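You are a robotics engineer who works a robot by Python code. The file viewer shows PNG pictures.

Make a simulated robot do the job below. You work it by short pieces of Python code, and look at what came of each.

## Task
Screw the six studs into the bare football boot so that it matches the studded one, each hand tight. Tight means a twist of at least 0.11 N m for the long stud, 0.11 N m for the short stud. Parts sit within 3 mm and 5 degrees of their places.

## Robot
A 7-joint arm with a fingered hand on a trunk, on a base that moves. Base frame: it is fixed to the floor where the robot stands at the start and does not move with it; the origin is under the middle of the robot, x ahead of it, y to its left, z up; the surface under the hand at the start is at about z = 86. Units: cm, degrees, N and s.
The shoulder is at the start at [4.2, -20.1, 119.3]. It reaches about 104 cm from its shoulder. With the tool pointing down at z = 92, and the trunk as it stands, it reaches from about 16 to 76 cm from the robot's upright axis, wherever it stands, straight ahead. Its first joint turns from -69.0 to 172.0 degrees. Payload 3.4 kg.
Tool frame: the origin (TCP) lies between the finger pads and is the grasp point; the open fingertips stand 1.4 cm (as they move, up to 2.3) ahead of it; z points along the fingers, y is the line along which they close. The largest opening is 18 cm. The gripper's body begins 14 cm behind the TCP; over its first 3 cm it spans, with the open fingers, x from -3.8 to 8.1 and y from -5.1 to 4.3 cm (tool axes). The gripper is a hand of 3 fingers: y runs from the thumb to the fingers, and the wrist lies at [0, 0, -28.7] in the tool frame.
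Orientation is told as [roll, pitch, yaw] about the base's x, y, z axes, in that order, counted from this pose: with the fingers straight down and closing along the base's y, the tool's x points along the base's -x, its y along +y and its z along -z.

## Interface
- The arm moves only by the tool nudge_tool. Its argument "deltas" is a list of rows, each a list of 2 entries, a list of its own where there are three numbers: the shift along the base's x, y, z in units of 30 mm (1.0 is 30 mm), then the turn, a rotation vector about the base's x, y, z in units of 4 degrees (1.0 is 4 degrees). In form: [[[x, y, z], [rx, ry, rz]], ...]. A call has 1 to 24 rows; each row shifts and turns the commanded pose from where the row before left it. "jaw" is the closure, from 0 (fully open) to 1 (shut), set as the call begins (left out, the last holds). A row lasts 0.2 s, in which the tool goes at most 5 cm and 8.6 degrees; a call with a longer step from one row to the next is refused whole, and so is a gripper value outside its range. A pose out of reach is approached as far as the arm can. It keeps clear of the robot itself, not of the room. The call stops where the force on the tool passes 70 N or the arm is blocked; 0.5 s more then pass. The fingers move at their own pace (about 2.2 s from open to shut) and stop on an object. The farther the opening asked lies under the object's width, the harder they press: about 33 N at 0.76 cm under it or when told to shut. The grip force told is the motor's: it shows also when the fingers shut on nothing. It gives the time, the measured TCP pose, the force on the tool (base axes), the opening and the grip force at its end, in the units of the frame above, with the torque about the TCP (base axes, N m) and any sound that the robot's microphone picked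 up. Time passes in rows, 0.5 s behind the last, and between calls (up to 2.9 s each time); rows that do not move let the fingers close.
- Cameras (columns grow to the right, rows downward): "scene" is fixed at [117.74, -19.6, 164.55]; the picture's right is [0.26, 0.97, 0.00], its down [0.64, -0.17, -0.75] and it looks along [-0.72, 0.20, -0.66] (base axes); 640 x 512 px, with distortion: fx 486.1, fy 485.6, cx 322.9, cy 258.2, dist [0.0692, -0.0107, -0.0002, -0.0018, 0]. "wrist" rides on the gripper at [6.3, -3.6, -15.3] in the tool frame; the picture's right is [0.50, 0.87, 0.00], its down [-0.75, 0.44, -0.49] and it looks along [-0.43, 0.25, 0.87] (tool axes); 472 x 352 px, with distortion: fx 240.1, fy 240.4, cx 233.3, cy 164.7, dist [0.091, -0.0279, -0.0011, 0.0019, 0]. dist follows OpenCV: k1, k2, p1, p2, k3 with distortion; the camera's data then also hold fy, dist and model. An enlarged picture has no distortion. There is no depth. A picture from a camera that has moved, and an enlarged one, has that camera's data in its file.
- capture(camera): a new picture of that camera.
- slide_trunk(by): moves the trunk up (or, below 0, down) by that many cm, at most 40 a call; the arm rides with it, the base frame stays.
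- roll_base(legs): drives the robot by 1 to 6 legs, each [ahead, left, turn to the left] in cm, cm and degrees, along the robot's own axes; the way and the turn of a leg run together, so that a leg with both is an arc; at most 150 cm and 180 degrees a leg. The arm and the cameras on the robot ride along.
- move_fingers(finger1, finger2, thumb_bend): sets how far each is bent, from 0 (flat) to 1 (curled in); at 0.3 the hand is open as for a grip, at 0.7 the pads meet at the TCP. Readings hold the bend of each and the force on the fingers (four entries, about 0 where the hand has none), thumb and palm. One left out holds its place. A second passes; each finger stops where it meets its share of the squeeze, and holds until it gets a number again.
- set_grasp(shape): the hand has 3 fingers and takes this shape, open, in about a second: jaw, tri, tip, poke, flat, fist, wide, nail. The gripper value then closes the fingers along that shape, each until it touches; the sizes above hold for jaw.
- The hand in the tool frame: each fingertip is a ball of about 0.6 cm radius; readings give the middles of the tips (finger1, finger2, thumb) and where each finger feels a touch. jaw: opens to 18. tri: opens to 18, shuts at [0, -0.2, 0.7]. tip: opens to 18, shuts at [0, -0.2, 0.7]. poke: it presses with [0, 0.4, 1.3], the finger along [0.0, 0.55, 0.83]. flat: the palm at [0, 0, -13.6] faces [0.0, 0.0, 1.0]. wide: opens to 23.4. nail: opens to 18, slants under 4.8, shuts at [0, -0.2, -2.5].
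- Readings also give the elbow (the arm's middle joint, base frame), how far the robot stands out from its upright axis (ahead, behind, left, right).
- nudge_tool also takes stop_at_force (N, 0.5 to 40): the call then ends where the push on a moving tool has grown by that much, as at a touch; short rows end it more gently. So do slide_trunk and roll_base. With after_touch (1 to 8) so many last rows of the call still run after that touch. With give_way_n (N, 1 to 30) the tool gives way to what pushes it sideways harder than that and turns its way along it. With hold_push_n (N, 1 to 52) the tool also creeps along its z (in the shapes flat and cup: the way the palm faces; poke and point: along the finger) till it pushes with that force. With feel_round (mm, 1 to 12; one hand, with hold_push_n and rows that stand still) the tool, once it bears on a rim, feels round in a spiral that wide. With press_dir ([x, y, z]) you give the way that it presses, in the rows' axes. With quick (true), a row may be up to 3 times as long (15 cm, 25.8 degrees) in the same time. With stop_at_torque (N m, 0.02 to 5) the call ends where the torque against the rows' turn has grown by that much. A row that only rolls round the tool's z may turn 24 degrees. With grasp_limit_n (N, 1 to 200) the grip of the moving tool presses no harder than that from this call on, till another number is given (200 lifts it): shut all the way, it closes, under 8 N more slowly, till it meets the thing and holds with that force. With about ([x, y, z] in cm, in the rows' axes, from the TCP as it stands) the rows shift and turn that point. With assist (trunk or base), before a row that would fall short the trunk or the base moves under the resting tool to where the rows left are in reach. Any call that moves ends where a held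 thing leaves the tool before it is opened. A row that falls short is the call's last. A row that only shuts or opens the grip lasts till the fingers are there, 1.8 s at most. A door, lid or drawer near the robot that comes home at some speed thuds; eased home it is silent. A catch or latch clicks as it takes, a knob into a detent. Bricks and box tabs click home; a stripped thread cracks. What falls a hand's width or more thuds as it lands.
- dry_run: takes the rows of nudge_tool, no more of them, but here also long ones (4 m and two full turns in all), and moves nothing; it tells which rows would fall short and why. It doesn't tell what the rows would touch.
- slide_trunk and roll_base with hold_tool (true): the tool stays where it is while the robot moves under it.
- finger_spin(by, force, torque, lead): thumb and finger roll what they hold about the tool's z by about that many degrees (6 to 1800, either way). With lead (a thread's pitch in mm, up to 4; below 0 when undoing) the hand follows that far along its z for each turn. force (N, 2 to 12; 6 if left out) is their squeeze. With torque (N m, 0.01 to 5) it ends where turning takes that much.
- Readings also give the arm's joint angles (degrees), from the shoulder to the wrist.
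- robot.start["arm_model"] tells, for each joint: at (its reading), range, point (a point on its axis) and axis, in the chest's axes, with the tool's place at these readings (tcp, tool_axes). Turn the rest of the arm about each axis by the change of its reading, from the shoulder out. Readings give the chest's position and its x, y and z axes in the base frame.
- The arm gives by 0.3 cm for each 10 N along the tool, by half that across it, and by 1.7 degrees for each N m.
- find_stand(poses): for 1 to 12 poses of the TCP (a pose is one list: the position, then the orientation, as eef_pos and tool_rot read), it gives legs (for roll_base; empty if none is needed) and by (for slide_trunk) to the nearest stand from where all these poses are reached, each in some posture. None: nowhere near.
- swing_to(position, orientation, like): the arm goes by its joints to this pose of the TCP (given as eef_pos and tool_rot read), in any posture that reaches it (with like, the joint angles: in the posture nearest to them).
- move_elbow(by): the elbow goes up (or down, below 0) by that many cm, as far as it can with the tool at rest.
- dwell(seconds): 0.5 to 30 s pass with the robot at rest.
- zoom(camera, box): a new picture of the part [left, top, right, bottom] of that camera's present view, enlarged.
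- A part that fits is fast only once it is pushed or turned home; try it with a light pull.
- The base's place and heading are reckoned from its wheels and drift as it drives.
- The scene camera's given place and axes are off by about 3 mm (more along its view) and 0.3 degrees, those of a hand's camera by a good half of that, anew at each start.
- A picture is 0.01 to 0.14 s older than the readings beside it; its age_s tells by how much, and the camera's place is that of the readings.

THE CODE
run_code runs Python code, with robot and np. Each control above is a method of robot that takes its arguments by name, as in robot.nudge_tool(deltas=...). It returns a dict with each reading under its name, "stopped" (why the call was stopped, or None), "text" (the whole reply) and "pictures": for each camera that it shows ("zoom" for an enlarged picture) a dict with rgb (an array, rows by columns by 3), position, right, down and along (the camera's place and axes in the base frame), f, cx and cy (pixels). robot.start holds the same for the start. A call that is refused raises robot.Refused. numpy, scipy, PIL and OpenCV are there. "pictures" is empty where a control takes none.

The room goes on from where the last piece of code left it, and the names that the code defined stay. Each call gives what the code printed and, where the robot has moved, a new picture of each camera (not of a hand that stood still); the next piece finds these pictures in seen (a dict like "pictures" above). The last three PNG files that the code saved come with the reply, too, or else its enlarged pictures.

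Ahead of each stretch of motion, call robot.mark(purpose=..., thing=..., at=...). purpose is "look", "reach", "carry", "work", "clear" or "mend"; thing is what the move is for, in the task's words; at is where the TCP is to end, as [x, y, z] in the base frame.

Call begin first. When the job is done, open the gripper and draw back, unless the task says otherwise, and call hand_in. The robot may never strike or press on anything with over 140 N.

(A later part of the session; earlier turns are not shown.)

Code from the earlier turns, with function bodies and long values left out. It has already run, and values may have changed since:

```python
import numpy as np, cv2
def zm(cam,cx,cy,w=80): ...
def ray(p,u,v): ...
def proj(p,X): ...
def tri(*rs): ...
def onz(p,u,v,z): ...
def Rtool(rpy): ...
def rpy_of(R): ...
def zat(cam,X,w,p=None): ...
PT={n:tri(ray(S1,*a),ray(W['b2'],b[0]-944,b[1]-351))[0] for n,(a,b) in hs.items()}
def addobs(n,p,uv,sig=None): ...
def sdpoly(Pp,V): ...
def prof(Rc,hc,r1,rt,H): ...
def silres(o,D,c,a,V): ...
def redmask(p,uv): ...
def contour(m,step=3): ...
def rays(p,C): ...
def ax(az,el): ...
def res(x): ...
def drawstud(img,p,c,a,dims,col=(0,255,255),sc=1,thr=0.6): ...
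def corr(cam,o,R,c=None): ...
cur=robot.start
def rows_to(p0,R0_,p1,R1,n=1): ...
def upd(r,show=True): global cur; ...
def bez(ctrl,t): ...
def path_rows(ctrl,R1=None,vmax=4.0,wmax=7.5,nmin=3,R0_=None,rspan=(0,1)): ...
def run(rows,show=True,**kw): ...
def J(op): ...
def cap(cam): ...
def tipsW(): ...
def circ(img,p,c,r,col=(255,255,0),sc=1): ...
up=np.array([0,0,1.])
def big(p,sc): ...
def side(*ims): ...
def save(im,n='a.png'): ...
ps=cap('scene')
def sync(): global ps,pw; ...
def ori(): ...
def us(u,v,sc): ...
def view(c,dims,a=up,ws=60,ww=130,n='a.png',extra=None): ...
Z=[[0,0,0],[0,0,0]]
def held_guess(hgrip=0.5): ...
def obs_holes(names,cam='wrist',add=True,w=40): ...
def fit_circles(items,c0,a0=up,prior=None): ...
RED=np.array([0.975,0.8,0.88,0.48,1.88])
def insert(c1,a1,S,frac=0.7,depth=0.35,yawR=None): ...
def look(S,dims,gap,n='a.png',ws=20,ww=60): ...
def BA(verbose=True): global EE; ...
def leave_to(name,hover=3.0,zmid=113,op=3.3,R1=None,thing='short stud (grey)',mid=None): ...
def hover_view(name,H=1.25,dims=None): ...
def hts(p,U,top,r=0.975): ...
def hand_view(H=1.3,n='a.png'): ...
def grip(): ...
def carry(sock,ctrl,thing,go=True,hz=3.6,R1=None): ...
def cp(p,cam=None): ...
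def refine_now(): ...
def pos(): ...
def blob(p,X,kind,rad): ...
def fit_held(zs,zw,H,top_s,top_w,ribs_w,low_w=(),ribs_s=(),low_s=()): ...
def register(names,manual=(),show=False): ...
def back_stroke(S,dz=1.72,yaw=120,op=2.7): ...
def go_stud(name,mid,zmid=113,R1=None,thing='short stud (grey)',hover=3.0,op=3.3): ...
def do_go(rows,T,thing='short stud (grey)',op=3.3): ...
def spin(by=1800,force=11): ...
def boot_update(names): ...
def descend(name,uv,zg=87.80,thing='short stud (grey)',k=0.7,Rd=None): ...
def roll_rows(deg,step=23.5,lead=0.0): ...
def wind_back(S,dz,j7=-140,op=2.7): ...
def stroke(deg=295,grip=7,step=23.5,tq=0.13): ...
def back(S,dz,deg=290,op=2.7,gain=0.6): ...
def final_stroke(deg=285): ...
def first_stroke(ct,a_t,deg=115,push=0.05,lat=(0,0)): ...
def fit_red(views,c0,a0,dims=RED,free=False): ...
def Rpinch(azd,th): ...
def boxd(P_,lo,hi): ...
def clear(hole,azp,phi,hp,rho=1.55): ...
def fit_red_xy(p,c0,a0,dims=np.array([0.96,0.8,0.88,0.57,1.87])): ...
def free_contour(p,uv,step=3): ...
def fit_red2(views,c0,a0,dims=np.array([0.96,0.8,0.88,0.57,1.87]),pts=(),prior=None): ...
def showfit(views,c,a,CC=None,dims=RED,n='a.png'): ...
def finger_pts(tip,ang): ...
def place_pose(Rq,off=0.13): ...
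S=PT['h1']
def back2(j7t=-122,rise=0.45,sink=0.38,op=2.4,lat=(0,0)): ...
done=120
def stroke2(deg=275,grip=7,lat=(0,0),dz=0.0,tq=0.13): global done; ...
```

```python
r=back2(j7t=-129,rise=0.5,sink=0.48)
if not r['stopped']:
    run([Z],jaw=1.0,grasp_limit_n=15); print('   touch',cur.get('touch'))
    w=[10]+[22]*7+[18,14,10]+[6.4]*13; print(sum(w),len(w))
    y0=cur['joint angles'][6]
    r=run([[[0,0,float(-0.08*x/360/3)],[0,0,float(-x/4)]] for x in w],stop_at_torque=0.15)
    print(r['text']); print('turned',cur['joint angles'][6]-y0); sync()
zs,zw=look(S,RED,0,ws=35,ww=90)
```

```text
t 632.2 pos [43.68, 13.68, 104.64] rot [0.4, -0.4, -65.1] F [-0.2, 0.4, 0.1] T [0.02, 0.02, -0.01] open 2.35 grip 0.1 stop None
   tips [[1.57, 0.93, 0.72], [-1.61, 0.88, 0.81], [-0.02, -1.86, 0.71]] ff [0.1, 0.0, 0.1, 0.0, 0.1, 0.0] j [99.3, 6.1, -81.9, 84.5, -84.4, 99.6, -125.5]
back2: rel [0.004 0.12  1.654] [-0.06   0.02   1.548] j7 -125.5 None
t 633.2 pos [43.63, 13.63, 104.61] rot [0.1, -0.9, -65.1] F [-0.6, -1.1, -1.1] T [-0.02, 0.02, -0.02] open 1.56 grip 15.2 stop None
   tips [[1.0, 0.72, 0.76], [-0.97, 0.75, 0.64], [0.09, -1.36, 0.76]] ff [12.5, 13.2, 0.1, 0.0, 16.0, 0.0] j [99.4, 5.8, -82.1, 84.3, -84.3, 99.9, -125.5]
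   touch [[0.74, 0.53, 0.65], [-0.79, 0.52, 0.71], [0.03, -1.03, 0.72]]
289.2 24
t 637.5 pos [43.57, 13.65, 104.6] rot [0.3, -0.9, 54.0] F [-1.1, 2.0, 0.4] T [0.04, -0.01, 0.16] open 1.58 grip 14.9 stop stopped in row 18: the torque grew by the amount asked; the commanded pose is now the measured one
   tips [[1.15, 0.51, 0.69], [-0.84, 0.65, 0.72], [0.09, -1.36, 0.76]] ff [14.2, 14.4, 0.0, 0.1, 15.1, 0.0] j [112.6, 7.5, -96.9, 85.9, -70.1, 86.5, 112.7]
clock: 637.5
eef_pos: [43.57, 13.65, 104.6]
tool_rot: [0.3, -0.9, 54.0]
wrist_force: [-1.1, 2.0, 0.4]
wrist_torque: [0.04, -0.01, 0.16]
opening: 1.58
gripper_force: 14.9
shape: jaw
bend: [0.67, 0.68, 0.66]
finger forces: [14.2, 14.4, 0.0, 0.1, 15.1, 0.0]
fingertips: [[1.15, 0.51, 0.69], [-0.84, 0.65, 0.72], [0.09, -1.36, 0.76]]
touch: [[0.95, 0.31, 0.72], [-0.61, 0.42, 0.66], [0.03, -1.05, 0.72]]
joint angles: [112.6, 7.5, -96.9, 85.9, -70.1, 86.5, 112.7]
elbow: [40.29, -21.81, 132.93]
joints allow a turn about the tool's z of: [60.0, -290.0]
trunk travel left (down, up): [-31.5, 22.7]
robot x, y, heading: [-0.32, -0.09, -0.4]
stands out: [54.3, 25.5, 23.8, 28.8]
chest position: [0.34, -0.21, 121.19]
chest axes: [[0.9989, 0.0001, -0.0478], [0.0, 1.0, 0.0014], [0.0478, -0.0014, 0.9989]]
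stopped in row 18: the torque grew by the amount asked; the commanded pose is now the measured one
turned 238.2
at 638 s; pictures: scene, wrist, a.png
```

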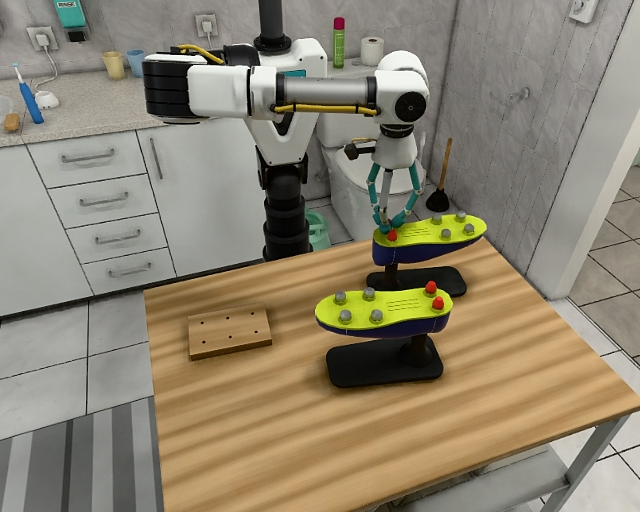

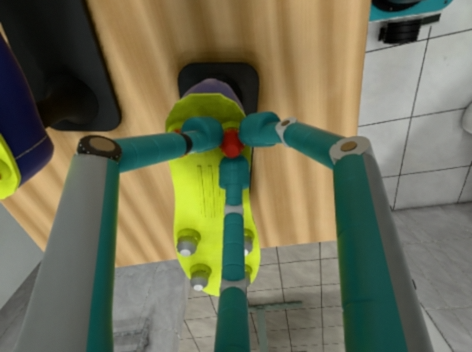

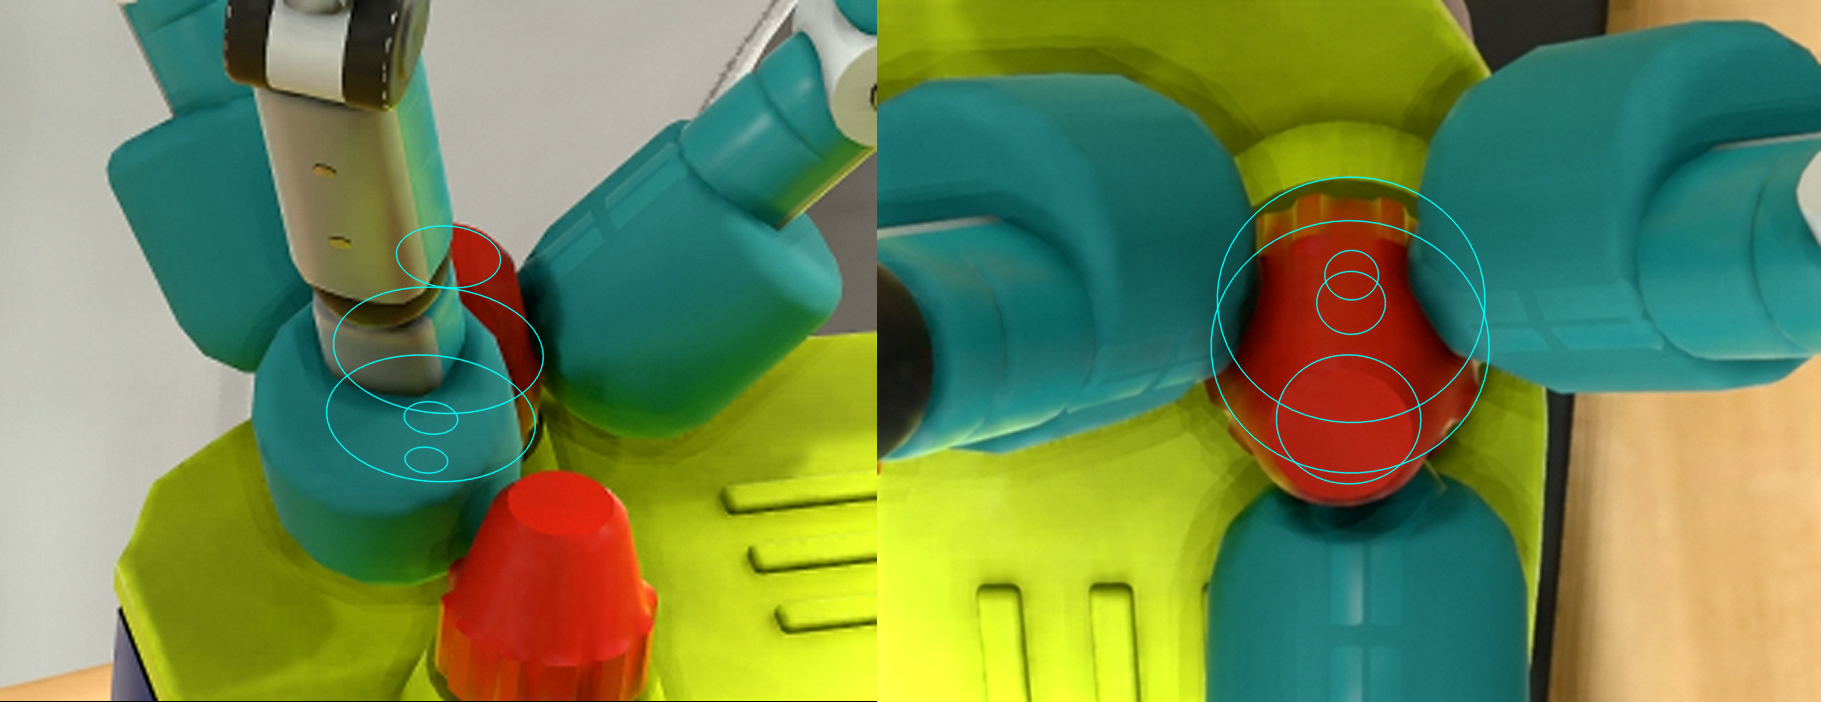

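```python
robot.mark(purpose='clear',thing='long stud',at=[35.5,9.6,120.6])
r=run([Z,[[0,0,0.3],[0,0,0]],[[0,0,0.6],[0,0,0]],[[0,0,0.75],[0,0,0]]],jaw=J(3.3),grasp_limit_n=7)
if not r['stopped']:
    rows=[[[-0.1,-0.05,0.6],[0,0,0]],[[-0.4,-0.2,0.9],[0,0,0]],[[-0.6,-0.3,0.9],[0,0,0]],[[-0.7,-0.35,0.7],[0,0,0]],[[-0.6,-0.3,0.45],[0,0,0]],[[-0.3,-0.15,0.15],[0,0,0]]]
    r=run(rows,jaw=0.0,grasp_limit_n=200)
sync()
z1=zm('scene',430,232,125)
z2=zm('scene',385,305,150)
```

```text
t 639.7 pos [43.47, 13.7, 109.51] rot [0.2, -0.9, 53.8] F [0.4, -0.6, 0.5] T [0.03, -0.02, 0.0] open 3.39 grip 0.1 stop None
   tips [[2.08, 1.18, 0.68], [-1.99, 1.06, 0.71], [0.0, -2.15, 0.7]] ff [0.0, 0.0, 0.0, 0.0, 0.0, 0.0] j [115.9, 7.3, -94.4, 83.0, -67.1, 90.7, 111.3]
t 641.4 pos [35.53, 9.66, 120.73] rot [0.1, -1.0, 53.8] F [0.8, 0.7, -0.5] T [0.02, 0.0, -0.04] open 17.98 grip 0.0 stop None
   tips [[8.29, 4.79, 0.81], [-8.39, 4.74, 0.85], [-0.02, -9.75, 0.74]] ff [0.0, 0.0, 0.1, 0.1, 0.1, 0.1] j [126.4, 12.7, -85.9, 90.4, -57.2, 99.3, 118.2]
at 641 s; pictures: scene, wrist, 627_zoom.png, 628_zoom.png
```

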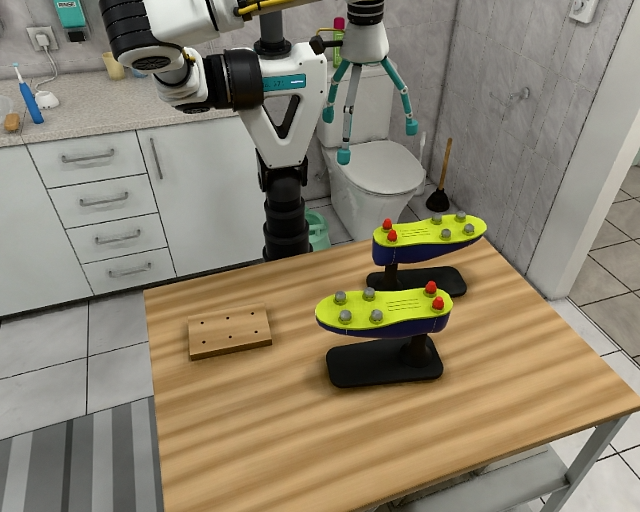

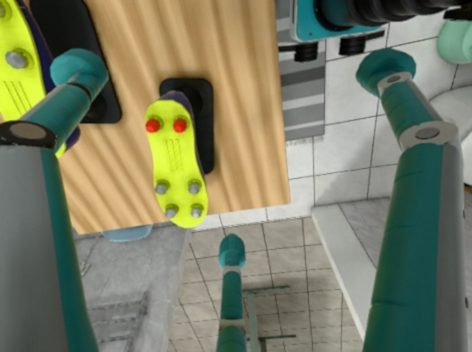

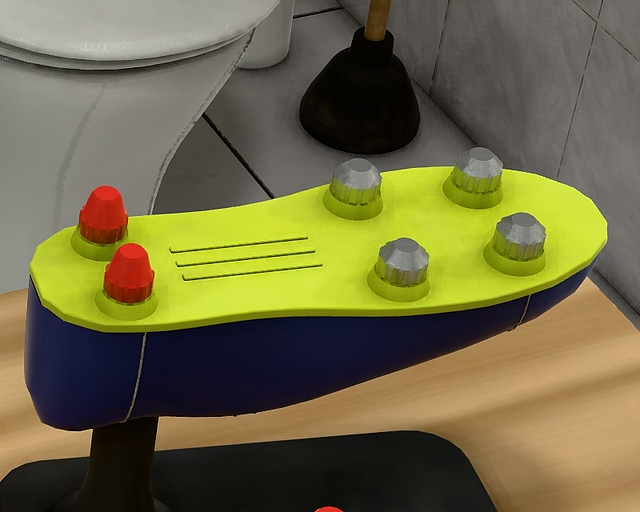

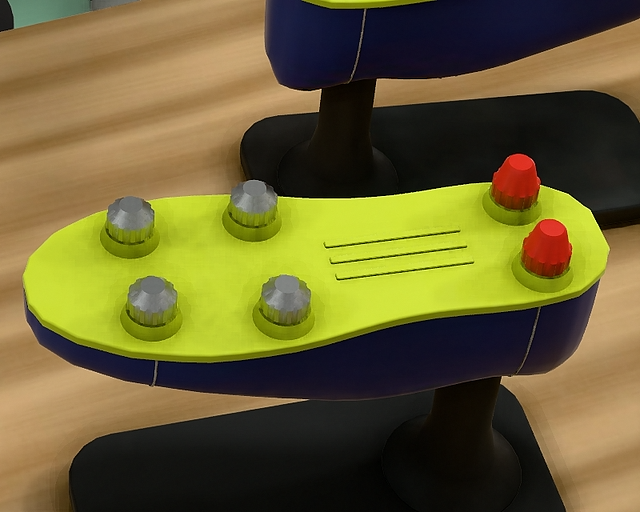

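```python
ims=[]
for k in ('h1','h2','f1','f2','f3','f4'):
    z=zat('scene',PT[k]+up*0.7,22,cp(ps))
    im=np.clip(z['rgb'].astype(float)*1.3,0,255).astype(np.uint8)
    ims.append(im)
h=min(i.shape[0] for i in ims); w_=min(i.shape[1] for i in ims)
ims=[i[:h,:w_] for i in ims]
save(np.vstack([np.hstack(ims[:3]),np.hstack(ims[3:])]),'a.png')
```

```text
at 641 s; pictures: a.png
```

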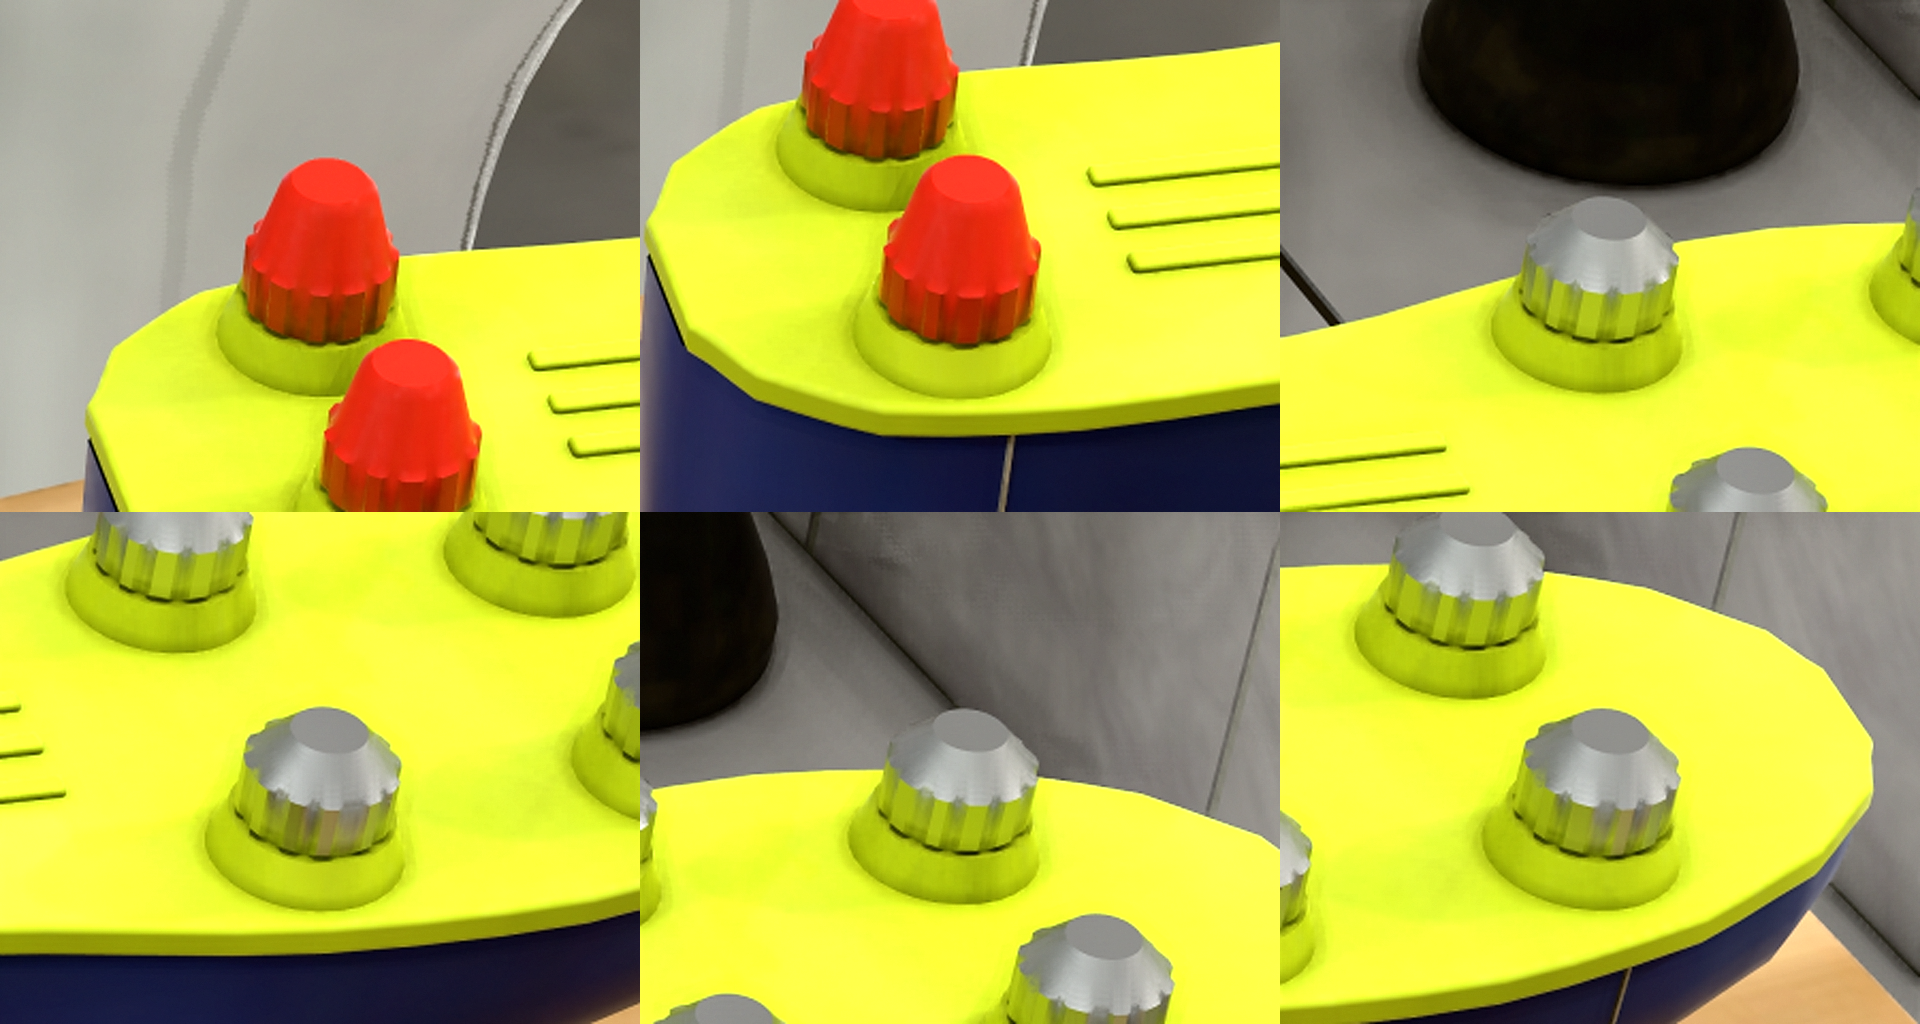

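Request:
hand_in()

```text
Handed in.
```

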